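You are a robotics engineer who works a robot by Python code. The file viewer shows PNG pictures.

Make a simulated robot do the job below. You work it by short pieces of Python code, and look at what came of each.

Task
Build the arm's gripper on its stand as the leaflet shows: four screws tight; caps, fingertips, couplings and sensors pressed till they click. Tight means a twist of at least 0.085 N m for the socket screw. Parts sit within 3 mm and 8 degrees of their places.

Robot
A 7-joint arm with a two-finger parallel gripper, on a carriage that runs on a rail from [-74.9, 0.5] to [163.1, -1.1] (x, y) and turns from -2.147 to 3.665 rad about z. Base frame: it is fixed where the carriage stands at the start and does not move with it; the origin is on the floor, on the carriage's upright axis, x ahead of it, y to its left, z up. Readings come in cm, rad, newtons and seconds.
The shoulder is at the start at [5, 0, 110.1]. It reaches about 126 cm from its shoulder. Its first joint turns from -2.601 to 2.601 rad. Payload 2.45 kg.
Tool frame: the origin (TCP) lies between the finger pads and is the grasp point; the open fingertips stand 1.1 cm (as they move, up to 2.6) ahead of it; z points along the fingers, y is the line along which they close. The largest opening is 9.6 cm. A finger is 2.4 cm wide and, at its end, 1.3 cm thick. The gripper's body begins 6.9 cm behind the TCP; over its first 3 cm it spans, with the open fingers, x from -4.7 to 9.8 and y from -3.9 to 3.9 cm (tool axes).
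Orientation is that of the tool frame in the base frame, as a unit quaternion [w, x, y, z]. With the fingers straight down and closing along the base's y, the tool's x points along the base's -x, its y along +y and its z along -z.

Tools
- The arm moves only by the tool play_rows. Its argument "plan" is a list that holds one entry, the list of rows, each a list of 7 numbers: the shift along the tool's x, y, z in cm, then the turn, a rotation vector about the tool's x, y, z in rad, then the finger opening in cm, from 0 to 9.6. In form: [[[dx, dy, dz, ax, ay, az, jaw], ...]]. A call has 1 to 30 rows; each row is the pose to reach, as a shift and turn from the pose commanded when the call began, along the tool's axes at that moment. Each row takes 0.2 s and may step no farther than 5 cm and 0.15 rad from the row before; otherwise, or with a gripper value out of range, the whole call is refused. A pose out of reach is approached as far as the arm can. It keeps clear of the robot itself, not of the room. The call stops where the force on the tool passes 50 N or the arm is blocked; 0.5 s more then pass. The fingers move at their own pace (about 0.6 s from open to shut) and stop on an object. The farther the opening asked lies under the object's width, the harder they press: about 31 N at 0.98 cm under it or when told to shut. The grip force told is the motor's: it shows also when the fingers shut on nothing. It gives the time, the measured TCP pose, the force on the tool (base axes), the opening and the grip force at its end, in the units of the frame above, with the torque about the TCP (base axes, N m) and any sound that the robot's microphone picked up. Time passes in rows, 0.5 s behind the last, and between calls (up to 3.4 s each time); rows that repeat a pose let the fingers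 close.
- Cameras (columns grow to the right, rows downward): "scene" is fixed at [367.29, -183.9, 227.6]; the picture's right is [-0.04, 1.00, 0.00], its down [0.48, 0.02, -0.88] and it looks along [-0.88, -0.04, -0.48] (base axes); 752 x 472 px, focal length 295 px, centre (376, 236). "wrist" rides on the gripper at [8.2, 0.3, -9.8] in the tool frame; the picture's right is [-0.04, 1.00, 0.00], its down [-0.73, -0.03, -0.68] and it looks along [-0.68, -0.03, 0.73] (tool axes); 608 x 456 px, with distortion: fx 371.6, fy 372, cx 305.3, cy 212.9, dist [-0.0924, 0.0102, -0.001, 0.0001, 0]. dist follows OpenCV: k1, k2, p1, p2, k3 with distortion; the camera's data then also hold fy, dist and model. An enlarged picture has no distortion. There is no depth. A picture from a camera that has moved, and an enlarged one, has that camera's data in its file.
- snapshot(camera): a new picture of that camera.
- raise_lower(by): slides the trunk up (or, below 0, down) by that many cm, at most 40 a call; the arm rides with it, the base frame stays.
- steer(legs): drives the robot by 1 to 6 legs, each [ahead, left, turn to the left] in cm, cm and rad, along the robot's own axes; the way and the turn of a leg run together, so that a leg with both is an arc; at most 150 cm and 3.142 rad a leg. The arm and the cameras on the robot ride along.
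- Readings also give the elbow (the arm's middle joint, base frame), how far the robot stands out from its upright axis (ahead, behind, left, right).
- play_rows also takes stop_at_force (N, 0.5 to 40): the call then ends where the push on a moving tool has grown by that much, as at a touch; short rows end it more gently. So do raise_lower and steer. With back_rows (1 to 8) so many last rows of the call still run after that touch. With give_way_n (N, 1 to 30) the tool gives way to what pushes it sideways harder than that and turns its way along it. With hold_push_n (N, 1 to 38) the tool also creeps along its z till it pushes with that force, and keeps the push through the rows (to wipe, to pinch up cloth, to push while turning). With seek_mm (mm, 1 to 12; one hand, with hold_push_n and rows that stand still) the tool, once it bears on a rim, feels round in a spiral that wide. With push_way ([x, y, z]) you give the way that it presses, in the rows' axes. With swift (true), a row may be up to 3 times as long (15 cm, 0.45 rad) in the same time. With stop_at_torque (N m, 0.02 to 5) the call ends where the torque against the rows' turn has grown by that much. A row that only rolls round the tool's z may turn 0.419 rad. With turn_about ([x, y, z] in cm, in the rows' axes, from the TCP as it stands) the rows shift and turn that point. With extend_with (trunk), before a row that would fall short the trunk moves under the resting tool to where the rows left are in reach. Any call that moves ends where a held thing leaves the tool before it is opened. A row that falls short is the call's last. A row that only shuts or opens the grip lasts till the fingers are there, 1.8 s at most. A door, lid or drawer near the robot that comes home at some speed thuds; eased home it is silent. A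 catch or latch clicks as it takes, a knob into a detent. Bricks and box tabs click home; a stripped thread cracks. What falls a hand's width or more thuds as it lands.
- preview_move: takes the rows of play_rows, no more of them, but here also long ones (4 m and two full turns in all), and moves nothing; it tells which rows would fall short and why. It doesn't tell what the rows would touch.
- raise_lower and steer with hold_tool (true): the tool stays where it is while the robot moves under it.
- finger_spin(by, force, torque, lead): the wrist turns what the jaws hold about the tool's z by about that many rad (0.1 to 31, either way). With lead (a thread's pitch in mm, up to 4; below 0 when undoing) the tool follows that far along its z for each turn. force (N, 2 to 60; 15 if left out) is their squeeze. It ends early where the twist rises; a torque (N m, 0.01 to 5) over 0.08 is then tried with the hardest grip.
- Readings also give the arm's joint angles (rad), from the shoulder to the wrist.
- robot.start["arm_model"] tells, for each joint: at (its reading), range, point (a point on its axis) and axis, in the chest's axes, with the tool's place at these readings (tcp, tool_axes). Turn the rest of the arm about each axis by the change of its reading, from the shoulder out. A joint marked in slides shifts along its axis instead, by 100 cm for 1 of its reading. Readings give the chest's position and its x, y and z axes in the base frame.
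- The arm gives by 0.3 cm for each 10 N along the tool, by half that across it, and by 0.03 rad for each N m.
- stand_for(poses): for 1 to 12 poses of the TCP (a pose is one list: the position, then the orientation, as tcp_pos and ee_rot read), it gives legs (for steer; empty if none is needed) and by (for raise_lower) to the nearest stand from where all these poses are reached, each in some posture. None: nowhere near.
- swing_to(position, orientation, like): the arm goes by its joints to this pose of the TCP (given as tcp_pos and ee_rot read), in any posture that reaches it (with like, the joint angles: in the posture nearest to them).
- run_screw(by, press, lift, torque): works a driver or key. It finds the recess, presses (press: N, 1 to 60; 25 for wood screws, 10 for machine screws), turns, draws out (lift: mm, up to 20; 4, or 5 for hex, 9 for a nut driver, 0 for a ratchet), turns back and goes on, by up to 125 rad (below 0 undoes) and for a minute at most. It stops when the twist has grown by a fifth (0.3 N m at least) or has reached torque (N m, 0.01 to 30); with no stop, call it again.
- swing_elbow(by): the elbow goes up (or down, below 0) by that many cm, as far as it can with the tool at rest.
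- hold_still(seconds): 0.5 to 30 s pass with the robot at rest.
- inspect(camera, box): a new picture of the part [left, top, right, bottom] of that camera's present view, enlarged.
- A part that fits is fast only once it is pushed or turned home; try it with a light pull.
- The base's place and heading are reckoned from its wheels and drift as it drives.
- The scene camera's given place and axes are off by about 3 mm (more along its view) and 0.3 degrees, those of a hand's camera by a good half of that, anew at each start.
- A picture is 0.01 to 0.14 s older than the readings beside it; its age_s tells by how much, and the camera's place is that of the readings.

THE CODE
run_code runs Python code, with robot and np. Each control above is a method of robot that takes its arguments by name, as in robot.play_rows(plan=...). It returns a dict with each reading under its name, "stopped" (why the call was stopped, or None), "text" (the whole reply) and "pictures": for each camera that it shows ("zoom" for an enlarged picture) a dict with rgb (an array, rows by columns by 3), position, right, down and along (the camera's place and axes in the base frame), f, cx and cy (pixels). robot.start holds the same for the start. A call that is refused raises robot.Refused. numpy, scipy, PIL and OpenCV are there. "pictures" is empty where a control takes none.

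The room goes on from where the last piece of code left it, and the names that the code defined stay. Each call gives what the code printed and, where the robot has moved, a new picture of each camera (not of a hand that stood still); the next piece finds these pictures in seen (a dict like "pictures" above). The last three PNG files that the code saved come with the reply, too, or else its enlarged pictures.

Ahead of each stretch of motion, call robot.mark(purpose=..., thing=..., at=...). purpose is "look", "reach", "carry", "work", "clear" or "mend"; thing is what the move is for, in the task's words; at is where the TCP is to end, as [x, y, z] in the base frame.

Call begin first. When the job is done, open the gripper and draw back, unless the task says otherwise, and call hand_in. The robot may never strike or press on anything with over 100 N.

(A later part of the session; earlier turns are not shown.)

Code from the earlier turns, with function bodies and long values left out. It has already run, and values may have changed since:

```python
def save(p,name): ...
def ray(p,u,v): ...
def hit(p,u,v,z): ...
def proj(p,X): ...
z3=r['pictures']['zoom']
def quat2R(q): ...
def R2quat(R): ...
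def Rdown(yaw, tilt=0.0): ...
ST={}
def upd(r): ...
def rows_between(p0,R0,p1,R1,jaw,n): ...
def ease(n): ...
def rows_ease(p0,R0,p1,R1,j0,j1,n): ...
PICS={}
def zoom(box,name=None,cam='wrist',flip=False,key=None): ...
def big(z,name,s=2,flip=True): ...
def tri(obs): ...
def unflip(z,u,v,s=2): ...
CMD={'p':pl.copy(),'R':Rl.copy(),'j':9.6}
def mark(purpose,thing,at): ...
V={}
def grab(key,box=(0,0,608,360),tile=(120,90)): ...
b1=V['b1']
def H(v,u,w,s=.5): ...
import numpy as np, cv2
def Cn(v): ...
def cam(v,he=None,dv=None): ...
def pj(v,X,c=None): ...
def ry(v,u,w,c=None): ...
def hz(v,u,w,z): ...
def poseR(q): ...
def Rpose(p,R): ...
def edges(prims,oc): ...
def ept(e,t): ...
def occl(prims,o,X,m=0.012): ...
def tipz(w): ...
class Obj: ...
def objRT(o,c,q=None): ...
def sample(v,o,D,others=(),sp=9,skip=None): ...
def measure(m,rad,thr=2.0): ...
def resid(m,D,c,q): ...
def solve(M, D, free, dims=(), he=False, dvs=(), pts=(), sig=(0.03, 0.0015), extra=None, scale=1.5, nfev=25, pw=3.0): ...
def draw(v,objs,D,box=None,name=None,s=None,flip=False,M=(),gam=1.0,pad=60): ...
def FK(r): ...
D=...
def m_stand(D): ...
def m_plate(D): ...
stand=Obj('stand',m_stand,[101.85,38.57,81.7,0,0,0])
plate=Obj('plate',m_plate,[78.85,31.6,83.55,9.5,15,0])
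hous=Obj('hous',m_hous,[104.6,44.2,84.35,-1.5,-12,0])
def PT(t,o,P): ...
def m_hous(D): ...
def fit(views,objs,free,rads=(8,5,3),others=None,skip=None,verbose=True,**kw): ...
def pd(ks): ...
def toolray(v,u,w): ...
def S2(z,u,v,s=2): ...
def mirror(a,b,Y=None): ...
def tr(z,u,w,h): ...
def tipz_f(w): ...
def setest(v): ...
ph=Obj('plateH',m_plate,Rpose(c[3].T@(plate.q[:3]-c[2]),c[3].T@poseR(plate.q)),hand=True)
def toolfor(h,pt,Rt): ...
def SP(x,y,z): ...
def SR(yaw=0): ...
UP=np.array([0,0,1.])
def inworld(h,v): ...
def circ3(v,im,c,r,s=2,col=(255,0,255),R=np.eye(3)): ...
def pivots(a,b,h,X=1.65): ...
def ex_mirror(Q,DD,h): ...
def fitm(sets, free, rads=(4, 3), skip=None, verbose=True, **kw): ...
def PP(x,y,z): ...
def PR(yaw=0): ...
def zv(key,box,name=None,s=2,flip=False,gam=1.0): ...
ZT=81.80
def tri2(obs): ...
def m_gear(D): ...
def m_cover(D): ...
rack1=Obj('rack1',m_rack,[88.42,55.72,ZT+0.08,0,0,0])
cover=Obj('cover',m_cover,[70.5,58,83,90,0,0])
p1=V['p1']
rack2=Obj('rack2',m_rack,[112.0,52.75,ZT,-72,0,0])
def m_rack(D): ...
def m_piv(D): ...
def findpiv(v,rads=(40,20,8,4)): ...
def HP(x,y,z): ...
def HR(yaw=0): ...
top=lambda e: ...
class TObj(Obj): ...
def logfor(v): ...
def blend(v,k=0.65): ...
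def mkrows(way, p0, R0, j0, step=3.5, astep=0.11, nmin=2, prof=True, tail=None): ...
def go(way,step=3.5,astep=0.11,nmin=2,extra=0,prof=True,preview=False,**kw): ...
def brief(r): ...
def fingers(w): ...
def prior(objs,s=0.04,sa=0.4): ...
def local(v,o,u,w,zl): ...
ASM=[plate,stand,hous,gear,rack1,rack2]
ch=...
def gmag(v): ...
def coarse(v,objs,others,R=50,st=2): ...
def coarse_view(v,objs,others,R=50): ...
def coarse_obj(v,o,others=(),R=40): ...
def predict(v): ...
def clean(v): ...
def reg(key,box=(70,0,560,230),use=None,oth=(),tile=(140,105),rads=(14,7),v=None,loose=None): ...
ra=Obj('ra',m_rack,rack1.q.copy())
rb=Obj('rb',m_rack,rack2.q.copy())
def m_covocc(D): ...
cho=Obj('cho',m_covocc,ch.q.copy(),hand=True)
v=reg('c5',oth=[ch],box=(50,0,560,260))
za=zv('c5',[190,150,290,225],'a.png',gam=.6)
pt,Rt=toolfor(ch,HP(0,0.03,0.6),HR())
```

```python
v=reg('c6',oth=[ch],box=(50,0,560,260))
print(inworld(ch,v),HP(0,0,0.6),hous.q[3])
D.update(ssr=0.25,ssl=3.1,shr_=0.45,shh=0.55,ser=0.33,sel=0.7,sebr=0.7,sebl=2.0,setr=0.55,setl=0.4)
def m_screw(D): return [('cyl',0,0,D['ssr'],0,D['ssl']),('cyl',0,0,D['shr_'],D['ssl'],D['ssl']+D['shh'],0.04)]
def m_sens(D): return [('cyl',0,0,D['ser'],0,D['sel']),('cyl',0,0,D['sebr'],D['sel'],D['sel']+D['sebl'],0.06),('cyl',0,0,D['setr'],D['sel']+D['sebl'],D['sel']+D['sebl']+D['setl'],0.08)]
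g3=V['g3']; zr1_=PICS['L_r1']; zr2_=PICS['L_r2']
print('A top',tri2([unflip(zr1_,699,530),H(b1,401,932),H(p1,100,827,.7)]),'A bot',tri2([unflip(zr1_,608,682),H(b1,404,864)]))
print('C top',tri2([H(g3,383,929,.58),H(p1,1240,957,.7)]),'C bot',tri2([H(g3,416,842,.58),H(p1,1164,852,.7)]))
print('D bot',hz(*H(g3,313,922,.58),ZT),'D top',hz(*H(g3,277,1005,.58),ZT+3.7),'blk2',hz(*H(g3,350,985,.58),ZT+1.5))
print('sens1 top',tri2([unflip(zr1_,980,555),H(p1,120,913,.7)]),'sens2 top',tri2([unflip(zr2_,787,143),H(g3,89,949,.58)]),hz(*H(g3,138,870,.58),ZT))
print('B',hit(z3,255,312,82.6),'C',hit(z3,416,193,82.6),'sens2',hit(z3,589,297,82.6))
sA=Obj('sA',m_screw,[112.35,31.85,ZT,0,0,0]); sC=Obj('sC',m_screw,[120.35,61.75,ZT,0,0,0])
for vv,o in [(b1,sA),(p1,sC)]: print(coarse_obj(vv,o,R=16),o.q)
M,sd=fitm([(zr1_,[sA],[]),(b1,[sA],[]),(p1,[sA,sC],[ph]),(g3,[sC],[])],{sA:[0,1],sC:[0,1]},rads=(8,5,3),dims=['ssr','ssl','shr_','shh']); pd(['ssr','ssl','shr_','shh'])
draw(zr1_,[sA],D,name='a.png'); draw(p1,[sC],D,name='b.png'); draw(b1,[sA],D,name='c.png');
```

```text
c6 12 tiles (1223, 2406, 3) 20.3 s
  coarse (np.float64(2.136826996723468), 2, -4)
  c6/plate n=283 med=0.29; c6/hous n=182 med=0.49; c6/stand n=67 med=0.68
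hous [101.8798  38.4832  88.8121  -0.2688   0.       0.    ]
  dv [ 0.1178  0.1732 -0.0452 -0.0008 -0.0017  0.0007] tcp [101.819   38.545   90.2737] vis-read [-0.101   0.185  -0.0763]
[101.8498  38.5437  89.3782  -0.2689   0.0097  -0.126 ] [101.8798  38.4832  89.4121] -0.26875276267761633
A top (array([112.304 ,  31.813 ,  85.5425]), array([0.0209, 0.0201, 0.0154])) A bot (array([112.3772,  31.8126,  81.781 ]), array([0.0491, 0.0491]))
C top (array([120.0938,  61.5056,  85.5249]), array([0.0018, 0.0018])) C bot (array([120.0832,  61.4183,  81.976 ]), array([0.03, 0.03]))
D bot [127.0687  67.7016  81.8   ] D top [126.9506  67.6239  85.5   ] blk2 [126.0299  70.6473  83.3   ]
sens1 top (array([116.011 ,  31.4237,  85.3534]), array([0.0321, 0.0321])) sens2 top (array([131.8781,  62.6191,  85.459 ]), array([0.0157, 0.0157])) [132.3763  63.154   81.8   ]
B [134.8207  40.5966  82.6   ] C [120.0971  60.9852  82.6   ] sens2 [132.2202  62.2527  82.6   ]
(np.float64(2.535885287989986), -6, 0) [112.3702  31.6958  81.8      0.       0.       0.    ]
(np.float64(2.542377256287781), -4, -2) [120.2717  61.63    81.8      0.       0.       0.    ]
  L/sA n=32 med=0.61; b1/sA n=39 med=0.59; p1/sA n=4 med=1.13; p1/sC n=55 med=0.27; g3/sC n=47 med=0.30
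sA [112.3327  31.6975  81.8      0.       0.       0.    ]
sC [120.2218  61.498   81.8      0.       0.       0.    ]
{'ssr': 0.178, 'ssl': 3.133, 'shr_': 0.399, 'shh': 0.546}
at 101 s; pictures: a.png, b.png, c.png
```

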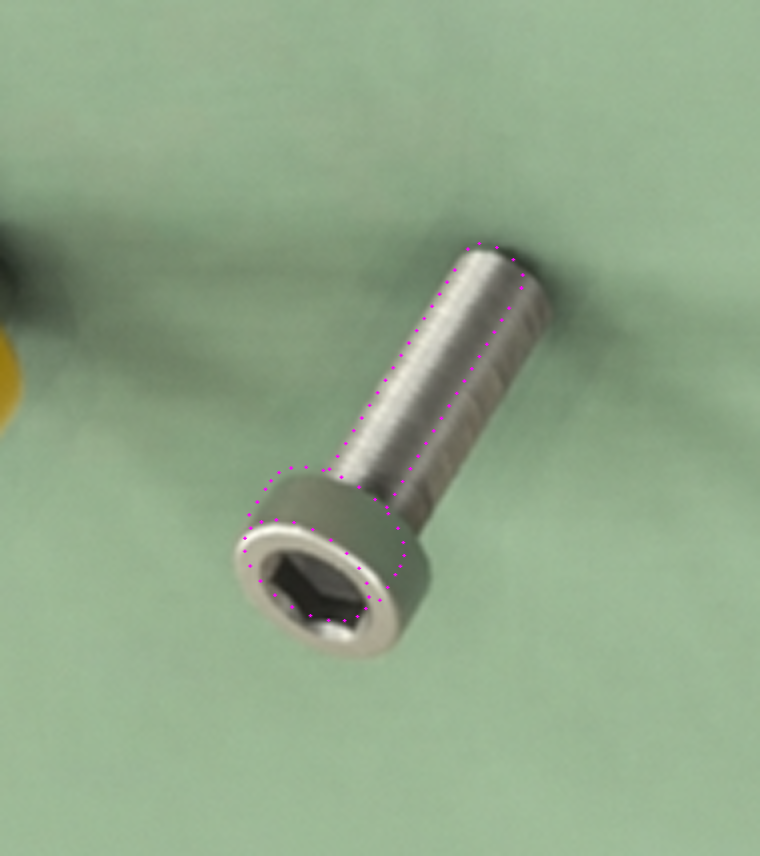

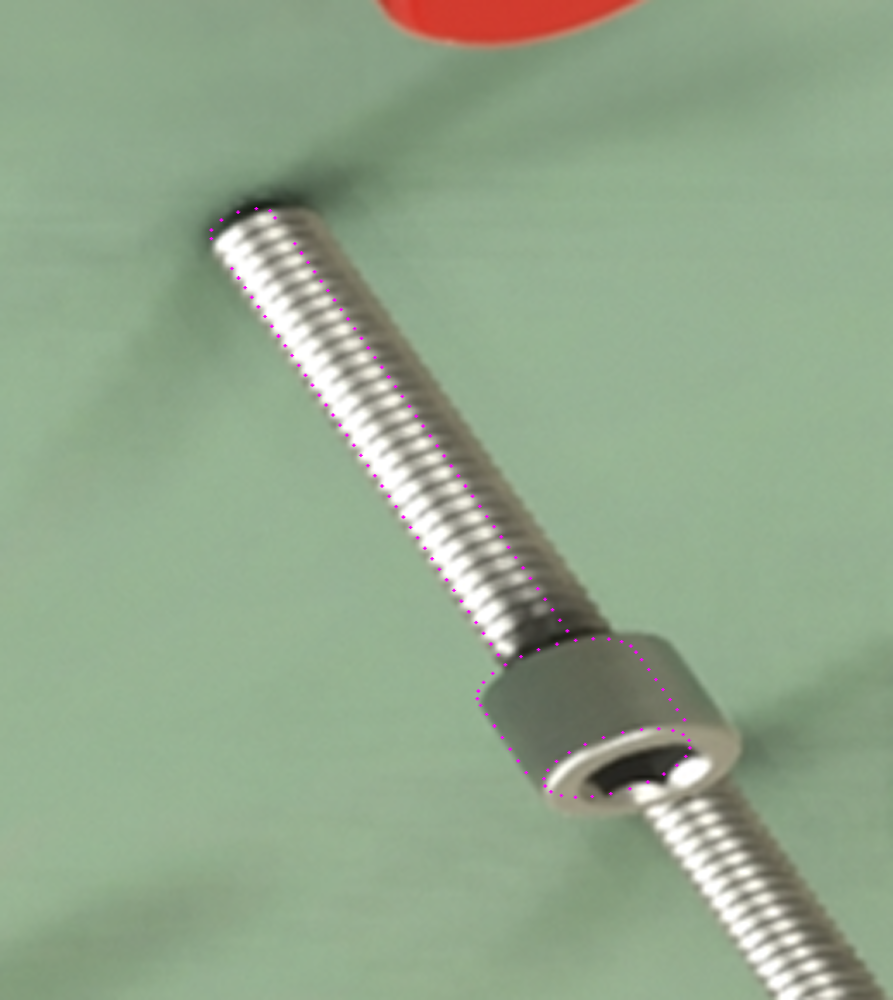

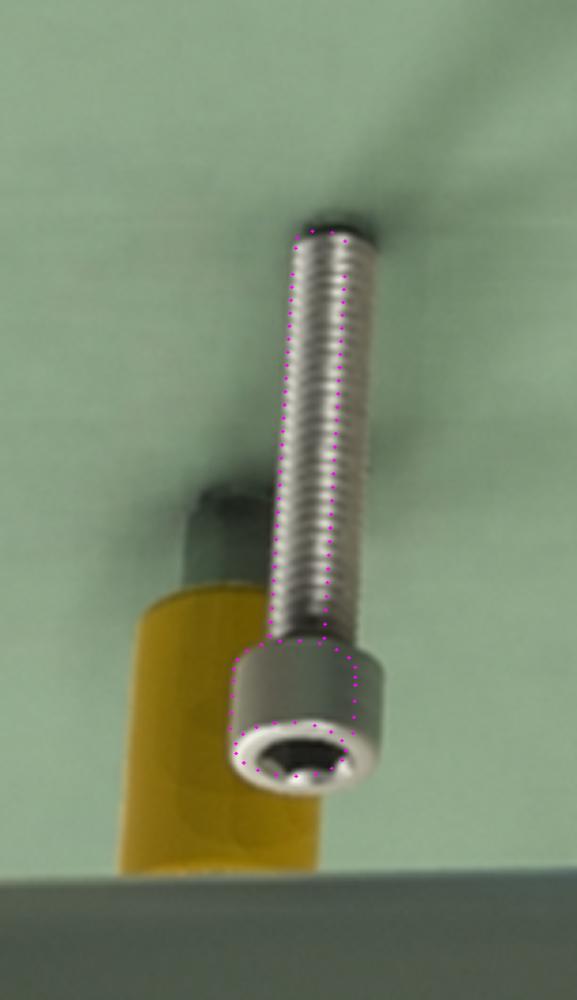

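```python
D.update(ssr=0.29,ssl=3.15,shr_=0.5,shh=0.6)
blend(v,0.6)
p0=CMD['p'].copy(); R0=CMD['R'].copy()
cover.q=np.array([*HP(-0.02,0.035,0.58),hous.q[3],0,0]); ASM=[plate,stand,hous,cover,rack1,rack2]
rack1.q=ra.q.copy(); rack2.q=rb.q.copy()
mark('clear','cover',p0+UP*5)
r=go([(p0+UP*0.1,R0,9.6)],nmin=1,extra=1)
r=go([(p0+UP*3.0,R0,9.6,1.6),(p0+UP*5.5,Rdown(-90),6.0,1.6)])
v=reg('c7',box=(0,0,608,330),use=[plate,stand,hous],tile=(152,114))
M,sd=fit([v],[cover],{cover:[0,1,2,3]},rads=(6,3),others=ASM); print(HP(0,0,.6),hous.q[3],PP(0,0,0),plate.q[3])
draw(v,ASM,D,name='a.png',gam=.7);
```

```text
est-cmd [-0.0478  0.0317  0.086 ] [ 0.0002 -0.0022  0.0001]
t=102.3 p=[101.9, 38.43, 90.19] yaw=-90.24 F=[-0.3, 0.3, -0.3] T=[0.05, 0.04, 0.0] w=9.61 g=0.0 stop=None q=[-0.572, 1.595, 0.133, 0.131, -0.007, -1.59, -1.0] []
   read-aim [ 0.0618 -0.1024 -0.1493] [-0.0003 -0.0006  0.0003]
t=103.6 p=[101.69, 38.3, 95.5] yaw=-90.32 F=[-0.1, -0.7, 0.7] T=[0.0, 0.0, -0.01] w=5.98 g=0.1 stop=None q=[-0.571, 1.669, 0.134, 0.133, -0.003, -1.67, -1.002] []
   read-aim [-0.1482 -0.2324 -0.2393] [-0.0042 -0.0014 -0.0057]
c7 20 tiles (1466, 2691, 3) 34.9 s
  coarse (np.float64(2.1020916932631577), -4, 0)
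  c7/plate n=294 med=0.18; c7/stand n=19 med=0.28; c7/hous n=145 med=0.66
hous [101.8722  38.4866  88.8121  -0.3247   0.       0.    ]
  dv [-0.0308  0.0153 -0.0396  0.001   0.0001  0.0006] tcp [101.6759  38.5129  95.5239] vis-read [-0.0141  0.2129  0.0239]
   c7 cover 413 med|r|=0.50 in=0.84
cover [101.8359  38.5373  89.3633  -0.282    0.       0.    ]
[101.8722  38.4866  89.4121] -0.32469046195678375 [101.8792  38.46    86.8026] -0.26896247392104583
at 104 s; pictures: scene, wrist, a.png
```

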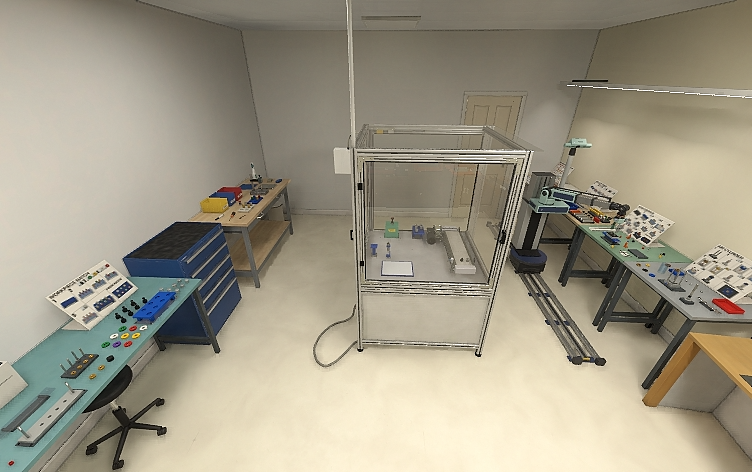

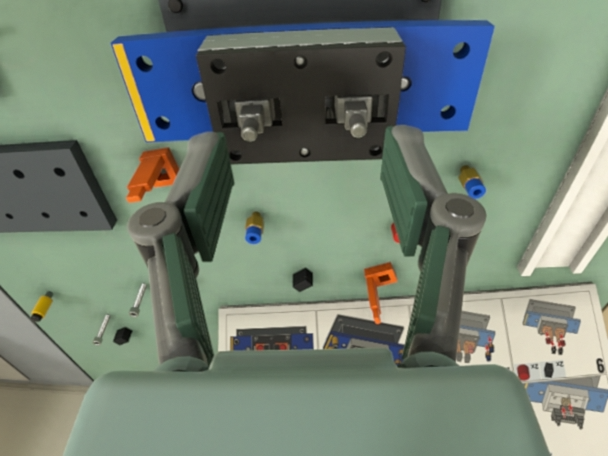

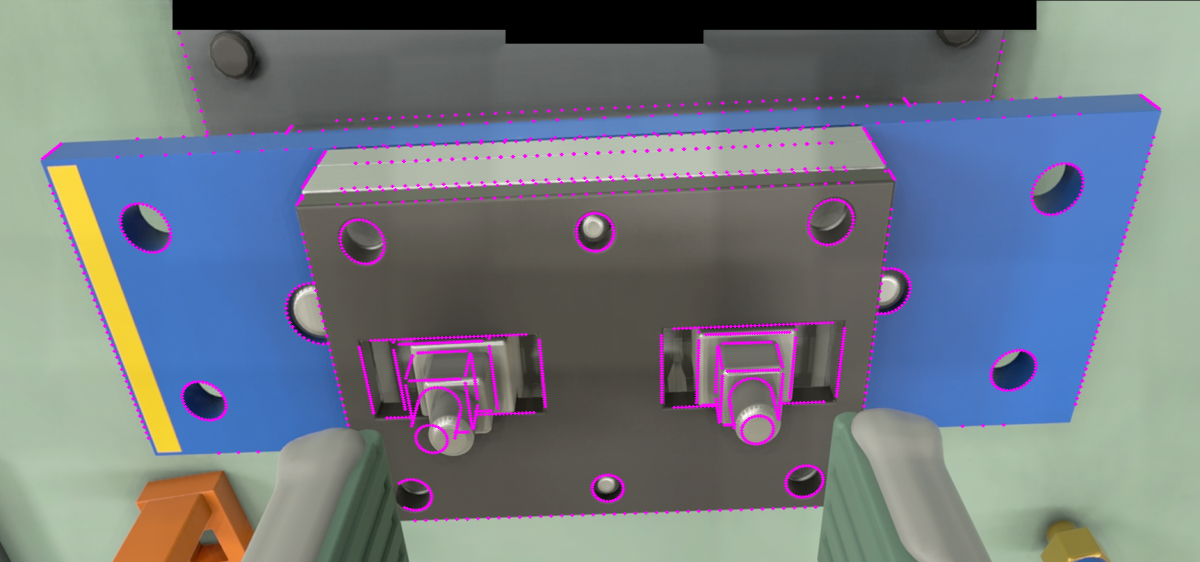

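```python
za=zv('c7',[205,80,305,155],'a.png',gam=.7); zb_=zv('c7',[310,75,410,150],'b.png',gam=.7)
covo=Obj('covo',m_covocc,cover.q.copy())
print(coarse_obj(za,ra,[covo],R=70))
M,sd=fit([za],[ra],{ra:[0,1,3]},rads=(10,5,3),others=[covo,hous]); M,sd=fit([za],[ra],{ra:[0,1,2,3,4,5]},rads=(4,3),others=[covo,hous]); print(sd)
M,sd=fit([zb_],[rb],{rb:[0,1,3]},rads=(10,5,3),others=[covo,hous]);M,sd=fit([zb_],[rb],{rb:[0,1,2,3,4,5]},rads=(4,3),others=[covo,hous]); print(HP(2.5,0,-1.2),HP(-2.5,0,-1.2))
draw(za,[covo,ra],D,name='c.png',gam=.7,box=(0,0,999,999));
```

```text
(np.float64(1.784376807771483), 34, 2)
   c7 ra 233 med|r|=0.65 in=0.84
ra [104.1683  38.502   87.6121   0.0842   0.       0.    ]
   c7 ra 234 med|r|=0.65 in=0.88
ra [104.1719  38.4911  87.6576   0.3357   0.2779  -0.3499]
[0.0085 0.0262 0.0564 0.3506 0.3506 0.1654]
   c7 rb 213 med|r|=0.94 in=0.75
rb [ 99.4225  38.5216  87.6121 180.506    0.       0.    ]
   c7 rb 214 med|r|=0.82 in=0.79
rb [ 99.4282  38.5291  87.6463 180.5698  -0.5801   0.0533]
[104.3721  38.4724  87.6121] [99.3722 38.5008 87.6121]
at 104 s; pictures: a.png, b.png, c.png
```

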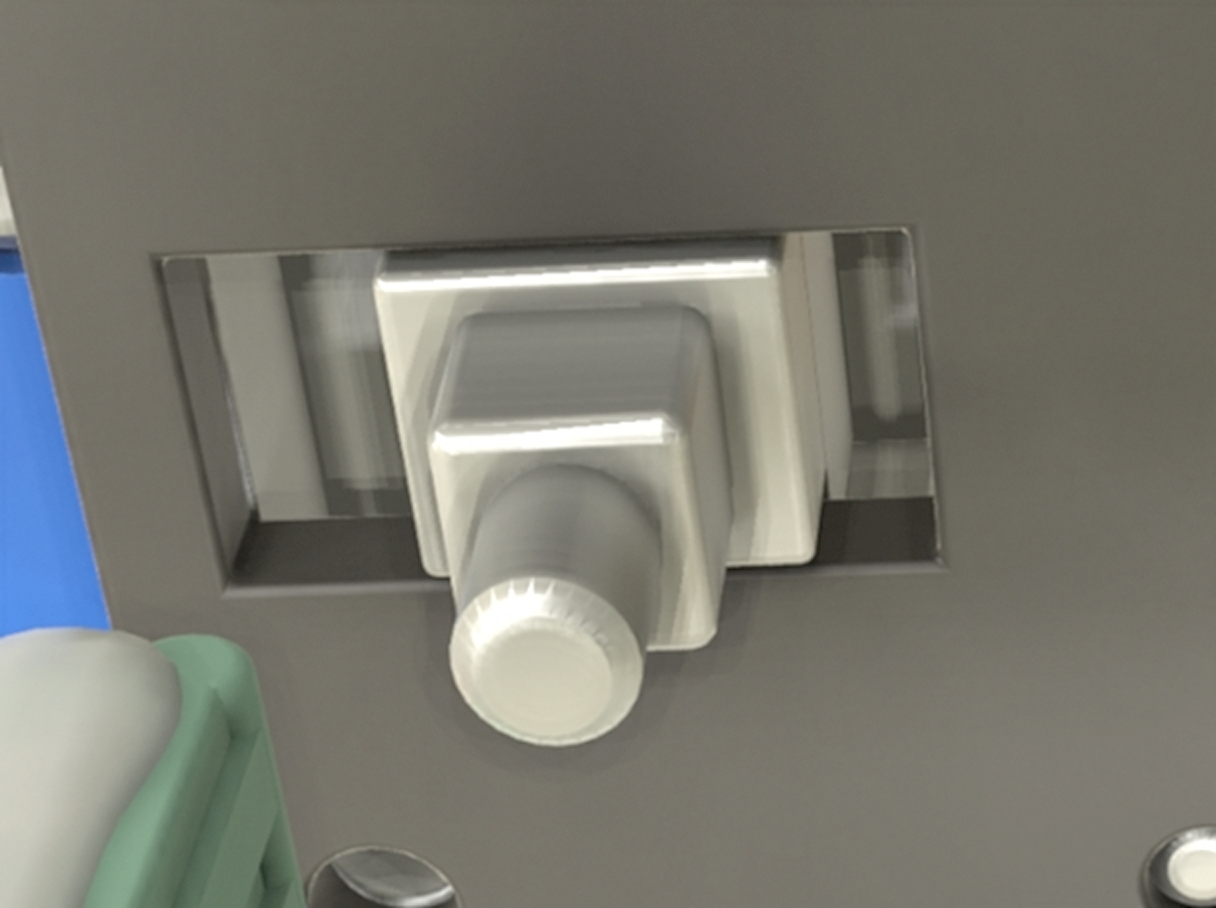

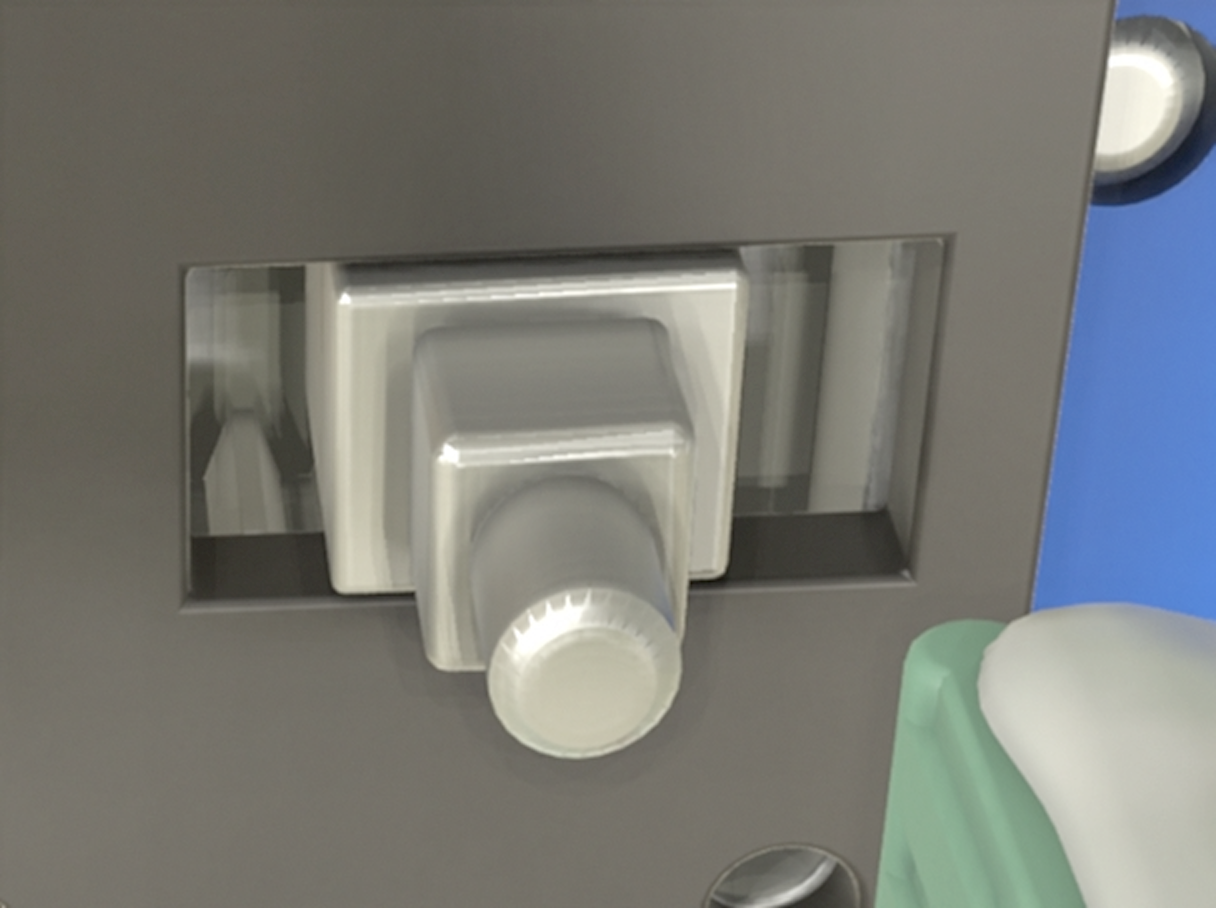

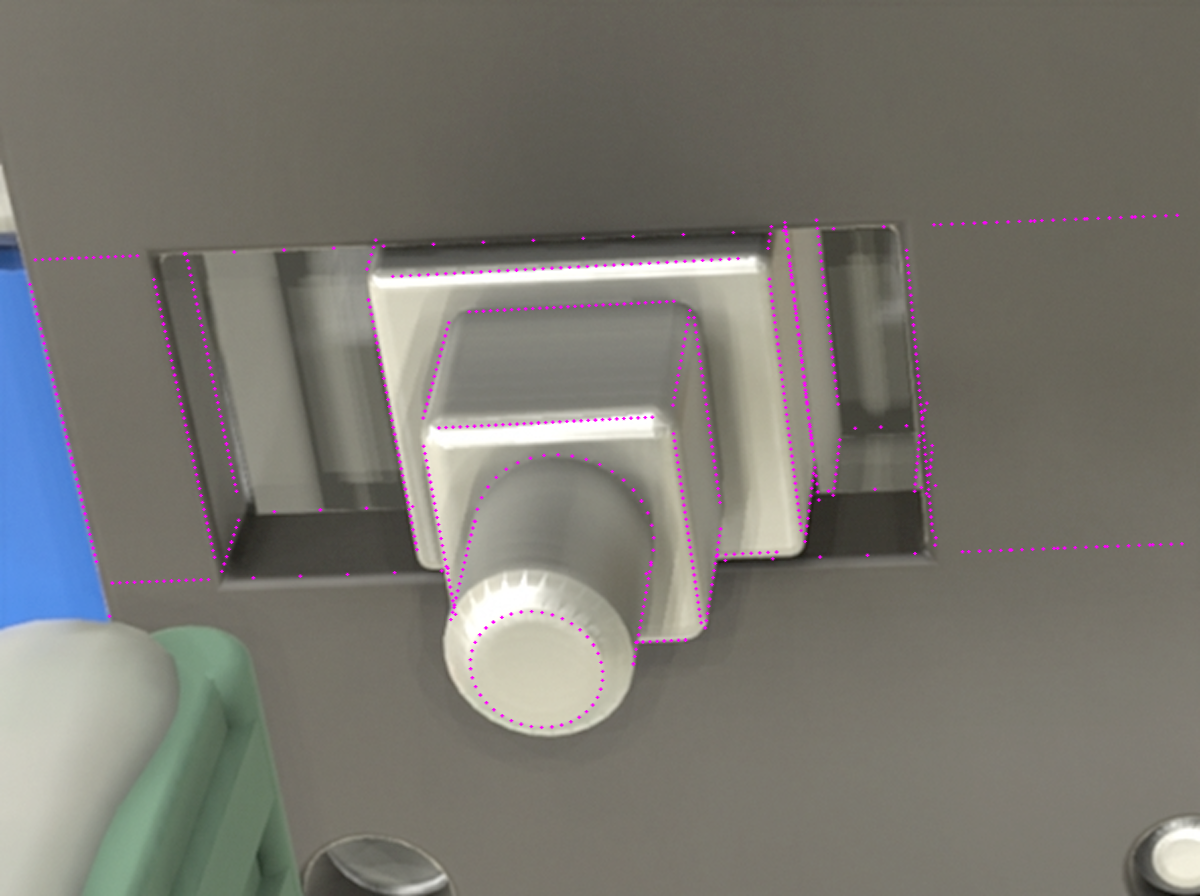

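```python
rack1.q=np.array([104.17,38.495,87.612,0.2,0,0]); rack2.q=np.array([99.425,38.525,87.612,180.2,0,0]); cover.q[2]=89.39; cover.q[1]=38.53
blend(v,0.6)
mark('reach','screws',CMD['p']+[20,0,0])
pr=ST['p'].copy(); Rr=ST['R'].copy()
r=upd(robot.steer(legs=[[20,-0.05,0]])); print(r['text'])
CMD['p']=CMD['p']+(ST['p']-pr); CMD['R']=ST['R']@Rr.T@CMD['R']
```

```text
est-cmd [-0.1622 -0.0195 -0.2154] [-0.0011 -0.0019 -0.0051]
time_s: 105.3
tcp_pos: [121.17, 38.49, 95.6]
ee_rot: [0.001, 0.708, -0.707, 0.001]
force: [0.2, -0.2, -1.2]
wrist_torque: [-0.05, -0.03, 0.02]
gripper_width: 5.98
grip_force: 0.1
joint angles: [-0.571, 1.669, 0.134, 0.133, -0.003, -1.67, -1.002]
elbow: [112.94, 33.0, 116.29]
trunk travel left (down, up): [-60.6, 10.4]
robot x, y, heading: [54.92, -0.34, 0.001]
stands out: [128.9, 151.3, 44.2, 21.9]
chest position: [55.43, -0.39, 110.06]
chest axes: [[1.0, -0.0015, 0.0], [0.0015, 1.0, 0.0002], [0.0, -0.0002, 1.0]]
at 105 s; pictures: scene, wrist
```

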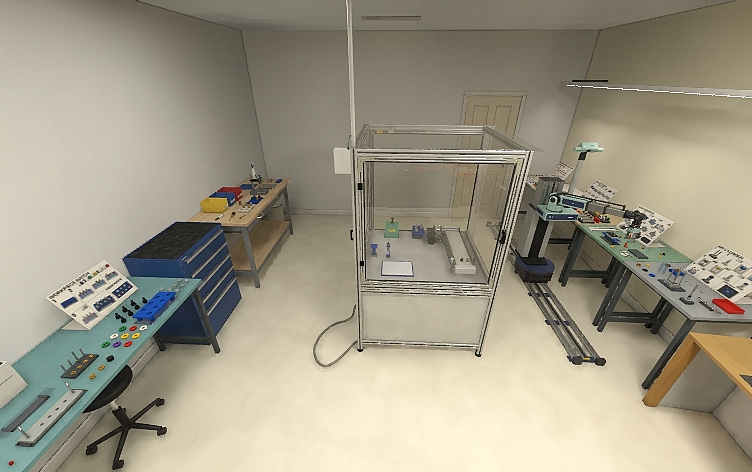

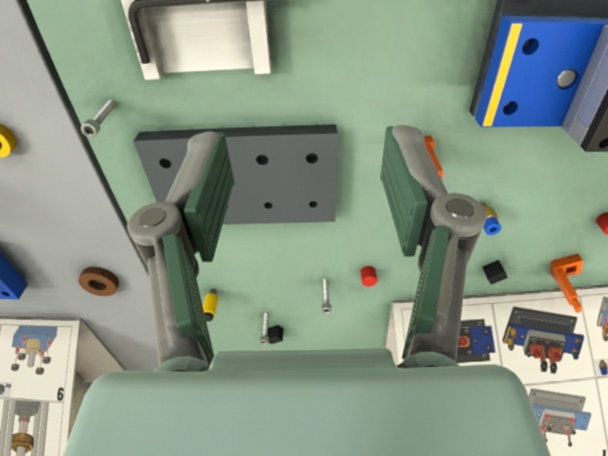

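```python
v=grab('d1',(50,0,608,360),tile=(152,114)); DV['d1']=np.zeros(6)
print(coarse_view(v,[plate,stand,hous],ASM,R=90),DV['d1'])
M,sd=fit([v],[plate,stand,hous,cover],{},rads=(20,10,5,3),dvs=[v],others=ASM,sig=(0.8,0.005)); print(DV['d1'],sd); print(cam(v)[2]-v['tcp'],cam(v)[2]-CMD['p'])
sA.q[:2]=[112.32,31.81]; sC.q[:2]=[120.15,61.55]; sD=Obj('sD',m_screw,[127.03,67.68,ZT,0,0,0]); sB=Obj('sB',m_screw,[134.6,40.8,ZT,0,0,0])
draw(v,ASM+[sC,sD,sB],D,name='a.png',box=(0,0,9999,9999),s=.6);
```

```text
d1 16 tiles (1594, 2448, 3) 26.9 s
(np.float64(2.028697929785651), 6, 2) [ 0.0778 -0.0225 -0.0178  0.      0.      0.    ]
   d1 plate 200 med|r|=0.20 in=1.00
   d1 stand 74 med|r|=0.40 in=0.92
   d1 hous 204 med|r|=0.74 in=0.68
   d1 cover 73 med|r|=0.67 in=0.93
[ 0.013   0.0451 -0.1775  0.0005  0.0014 -0.0008] [0.0153 0.0389 0.0206 0.0027 0.0013 0.0015]
[ 0.0545  0.1807 -0.1112] [ 0.0036 -0.04   -0.2212]
at 105 s; pictures: a.png
```

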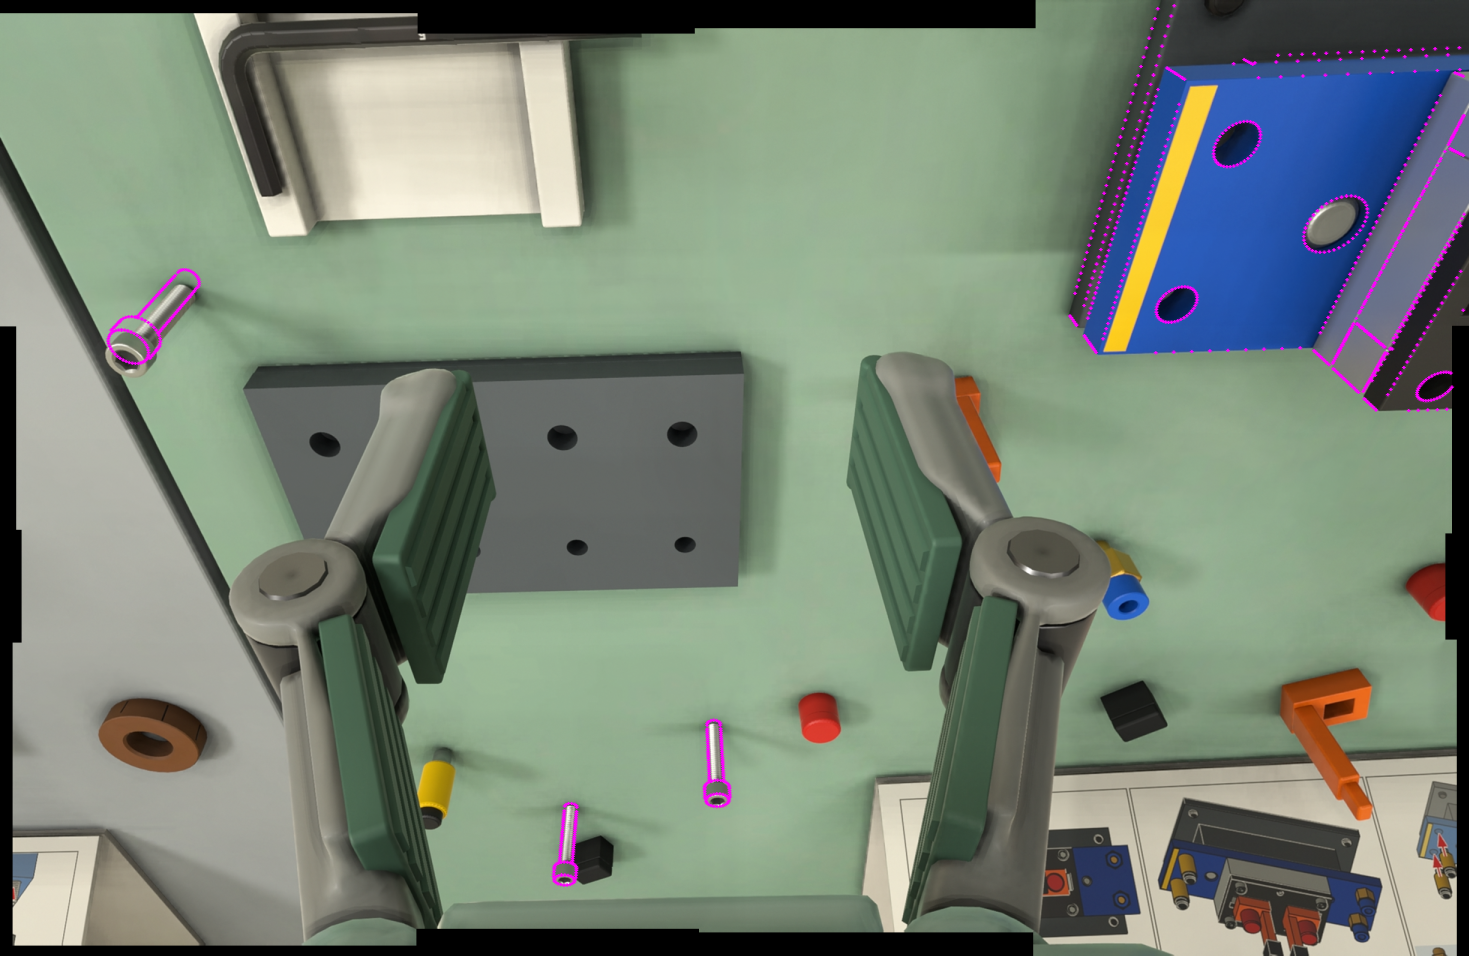

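```python
sB.q[:2]=hz(*H(v,126,360,.6),ZT+3.75)[:2]; print(sB.q,hz(*H(v,184,296,.6),ZT))
blend(v,0.7)
Rg=Rdown(-90); pg=sB.q[:3]+UP*(3.15-0.12+2.6)
mark('reach','first screw',pg)
r=go([(pg+[-2,-0.5,5.0],Rg,2.2),(pg+UP*3.2,Rg,2.0,1.2),(pg+UP*2.2,Rg,2.0,0.45)],step=2.6)
def lookat(key,o,half=(55,42),dz=0,name=None,**kw):
    # enlarged picture round an object's predicted place
    s=robot.snapshot(camera='wrist')['pictures']['wrist']; s['key']=key; s['tcp']=ST['p'].copy()
    if key not in DV: predict(s)
    c=cam(s); R,p=objRT(o,c); X=p+R@np.array([0,0,dz]); Y=(X-c[0])@c[1]; x,y=Y[:2]/Y[2]; k=1-0.0924*(x*x+y*y)
    u,w=371.6*x*k+305.3,372*y*k+212.9
    x0=np.clip(u-half[0],0,608-2*half[0]); y0=np.clip(w-half[1],0,456-2*half[1])
    return zv(key,[x0,y0,x0+2*half[0],y0+2*half[1]],name,**kw)
z=lookat('B1',sB,half=(60,45),dz=2.0)
print(coarse_obj(z,sB,R=40)); M,sd=fit([z],[sB],{sB:[0,1]},rads=(4,3)); draw(z,[sB],D,name='a.png');
```

```text
[134.8207  41.1654  81.8      0.       0.       0.    ] [134.906   41.2849  81.8   ]
est-cmd [ 0.0036 -0.04   -0.2212] [-0.0007  0.0008 -0.0045]
t=107.7 p=[134.9, 40.96, 89.52] yaw=-89.92 F=[0.4, 0.1, 0.1] T=[0.01, -0.01, 0.02] w=1.94 g=0.1 stop=None q=[-0.51, 1.585, 0.197, 0.195, -0.003, -1.587, -1.063] []
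   read-aim [ 0.0793 -0.2054 -0.11  ] [-0.0028 -0.      0.0014]
(np.float64(1.9439395642125046), 2, 6)
   B1 sB 95 med|r|=0.70 in=0.75
sB [134.812   41.2218  81.8      0.       0.       0.    ]
at 108 s; pictures: scene, wrist, a.png
```

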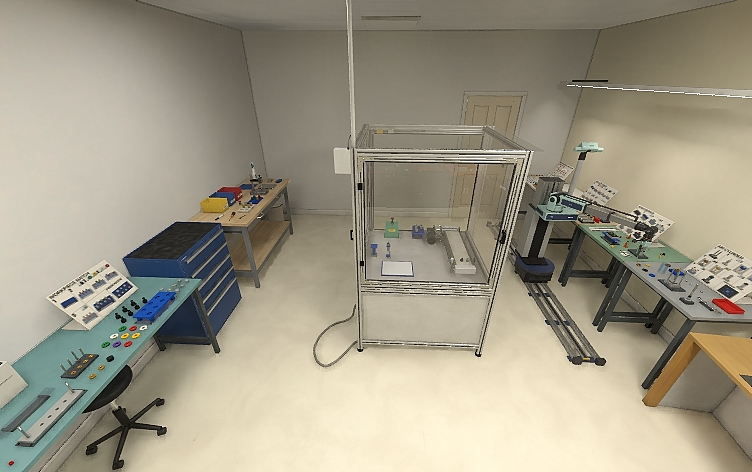

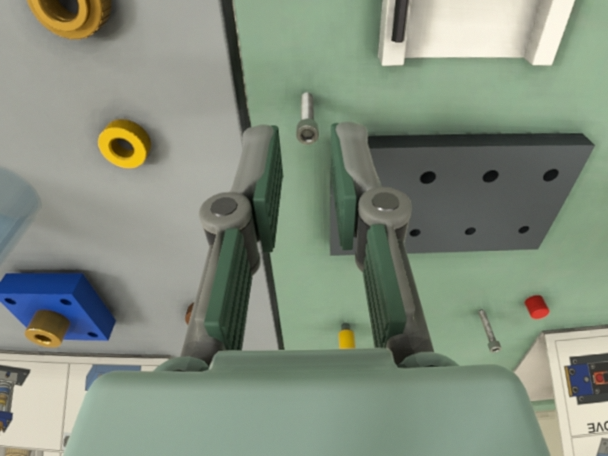

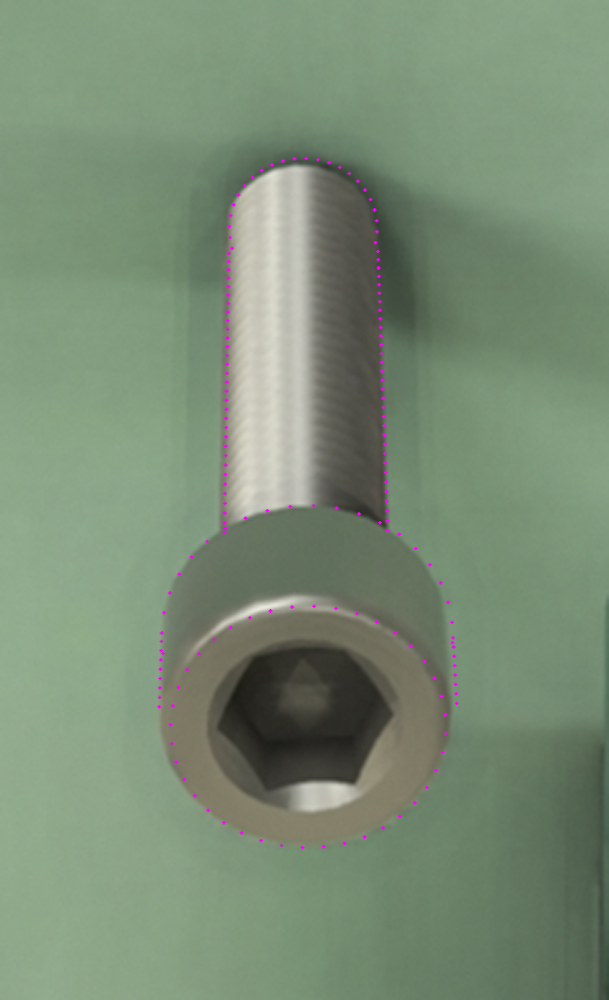

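```python
D.update(shr_=0.49,scr=0.315)
def m_screw(D): return [('cyl',0,0,D['ssr'],0.05,D['ssl']),('cyl',0,0,D['shr_'],D['ssl'],D['ssl']+D['shh'],0.035),('hole',0,0,D['scr'],D['ssl']+D['shh'])]
for o in (sA,sB,sC,sD): o.model=m_screw
M,sd=fit([z],[sB],{sB:[0,1]},rads=(5,3),dims=['scr','shr_','ssr','shh','ssl']); pd(['scr','shr_','ssr','shh','ssl'])
def grip_screw(o,z,key):
    blend(z,0.85)
    Rg=Rdown(-90); pg=o.q[:3]+UP*(3.15-0.12+2.6)
    r=go([(pg+UP*1.2,Rg,2.0,0.5),(pg,Rg,2.0,0.6)],prof=False,stop_at_force=4)
    if r['stopped'] is not None: return None
    r=go([(pg,Rg,0.25)],nmin=2,extra=1)
    h=Obj(o.name+'H',m_screw,[0,-0.02,5.63,-90,180,0],hand=True)
    z=zv(key,[255,100,355,190]); print(coarse_obj(z,h,R=30)); fit([z],[h],{h:[0,1]},rads=(5,3)); draw(z,[h],D,name='a.png')
    return h,pg
sh,pg=grip_screw(sB,z,'B2')
```

```text
B1 sB 117 med|r|=0.62 in=0.85
sB [134.8137  41.2234  81.8      0.       0.       0.    ]
{'scr': 0.321, 'shr_': 0.493, 'ssr': 0.285, 'shh': 0.602, 'ssl': 3.141}
est-cmd [ 0.0542 -0.0204 -0.0459] [-0.0016 -0.0005  0.0003]
t=109.1 p=[134.85, 40.99, 87.45] yaw=-89.92 F=[-0.3, 1.2, -0.5] T=[0.03, -0.01, -0.02] w=1.94 g=0.0 stop=None q=[-0.51, 1.559, 0.197, 0.195, -0.003, -1.56, -1.061] []
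   read-aim [ 0.0363 -0.2334  0.02  ] [-0.0028 -0.      0.0014]
t=110.1 p=[134.85, 40.99, 87.44] yaw=-89.92 F=[0.6, 0.6, 1.0] T=[0.03, -0.01, 0.0] w=1.0 g=21.2 stop=None q=[-0.511, 1.559, 0.197, 0.195, -0.003, -1.56, -1.061] ['mean force: [0.2, 0.22, -0.01]']
   read-aim [ 0.0363 -0.2334  0.01  ] [-0.0028 -0.      0.0014]
(np.float64(2.301302246154656), 2, 2)
   B2 sBH 125 med|r|=0.85 in=0.68
sBH [ -0.0202  -0.0062   5.63   -90.     180.       0.    ]
at 110 s; pictures: scene, wrist, a.png
```

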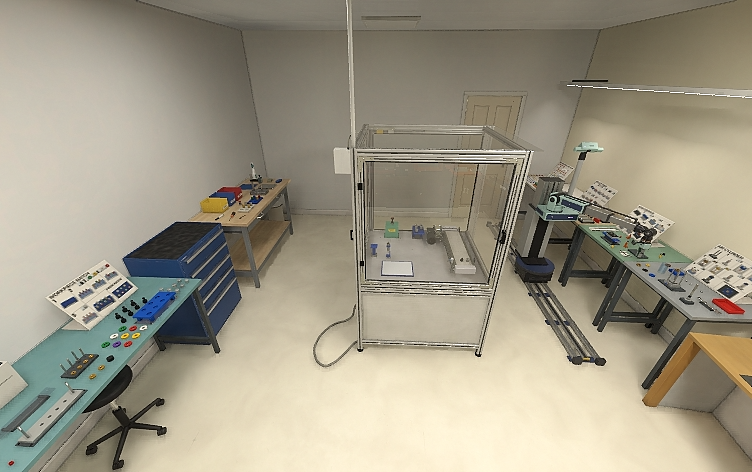

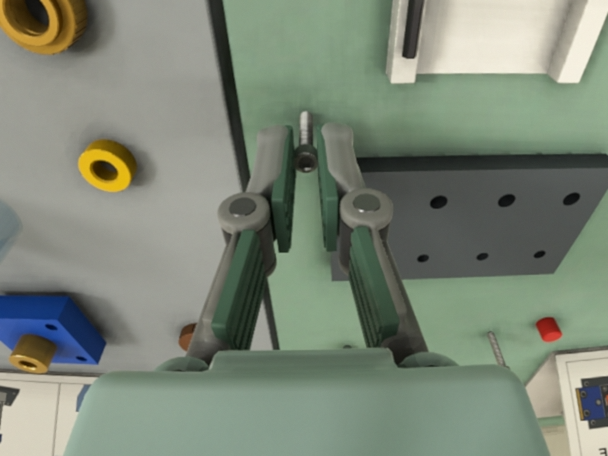

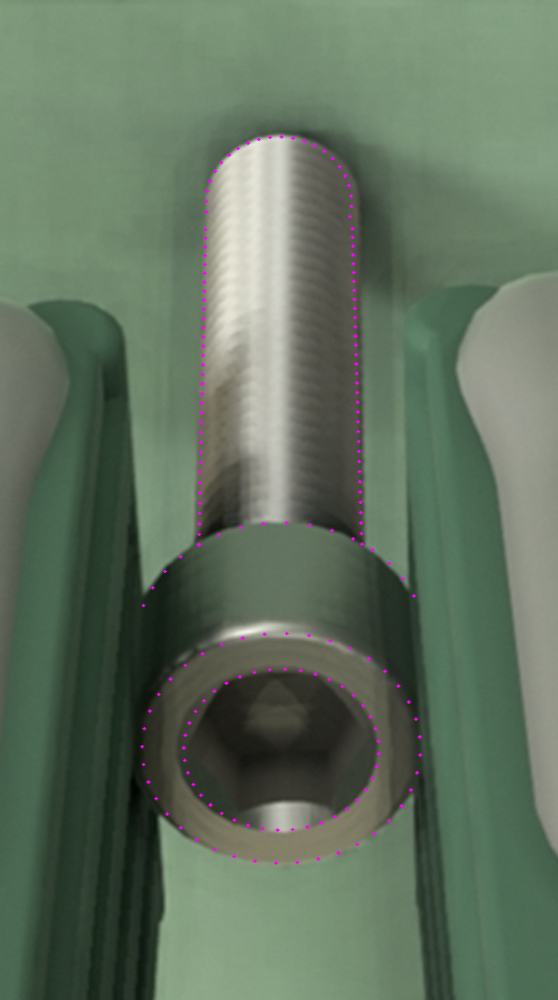

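```python
def CP(x,y,z): return cover.q[:3]+poseR(cover.q)@np.array([x,y,z],float)
def over(h,P,yaw=-90):
    R=Rdown(yaw); return np.array(P)-R@h.q[:3],R
def screw_over(h,pg,sx,sy,key,mid=None):
    pt,Rt=over(h,CP(sx*3.6,sy*2.325,0)); 
    mark('carry','screw',pt-UP*2.6)
    a=pg+UP*5.0; b=pt+UP*3.2; d=(a-b)*[1,1,0]; d/=np.linalg.norm(d)
    r=go([(a,CMD['R'],None,2.2),(np.array([*((a+b)/2)[:2],b[2]]),Rt),(b+d*1.0,Rt),(pt+UP*1.4,Rt,None,0.9),(pt+UP*0.45,Rt,None,0.3)],step=3.0)
    return screw_check(h,sx,sy,key)
def screw_check(h,sx,sy,key):
    v=reg(key,oth=[h],box=(70,0,540,220),use=[plate,hous,stand,cover],loose=[hous,cover],tile=(160,120))
    z=zv(key,[255,85,355,180])
    fit([z],[h],{h:[0,1,4,5]},rads=(5,3),others=[])
    print('tip',inworld(h,v),'hole',CP(sx*3.6,sy*2.325,0),'plate hole',PP(sx*3.6,sy*2.325,0))
    draw(z,[h,cover],D,name='a.png',box=(0,0,999,999),gam=.7); return v
v=screw_over(sh,pg,1,-1,'B3')
```

```text
t=114.1 p=[105.43, 35.99, 95.37] yaw=-89.92 F=[0.2, -0.2, -1.3] T=[-0.04, -0.03, 0.04] w=1.0 g=21.5 stop=None q=[-0.682, 1.693, 0.063, 0.061, -0.003, -1.695, -0.89] []
   read-aim [ 0.0118 -0.1771 -0.1   ] [-0.0028 -0.      0.0014]
B3 8 tiles (902, 1931, 3) 9.4 s
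  coarse (np.float64(2.1356332748475575), 4, -8)
  B3/plate n=250 med=0.80; B3/hous n=140 med=0.46; B3/stand n=117 med=1.07; B3/cover n=298 med=0.59
hous [101.8785  38.4669  88.8121  -0.2984   0.       0.    ]
cover [101.8409  38.5183  89.39    -0.2473   0.       0.    ]
  dv [-0.0141  0.1676 -0.0402 -0.0025 -0.0007  0.0001] tcp [105.5033  36.2302  95.5136] vis-read [0.0733 0.2402 0.1436]
   B3 sBH 117 med|r|=0.96 in=0.76
sBH [ -0.0082  -0.0005   5.63   -90.     179.7986  -0.1637]
tip [105.5113  36.2198  89.8836   0.0683  -0.3898   0.0865] hole [105.4308  36.1778  89.39  ] plate hole [105.4682  36.1181  86.8026]
at 114 s; pictures: scene, wrist, a.png
```

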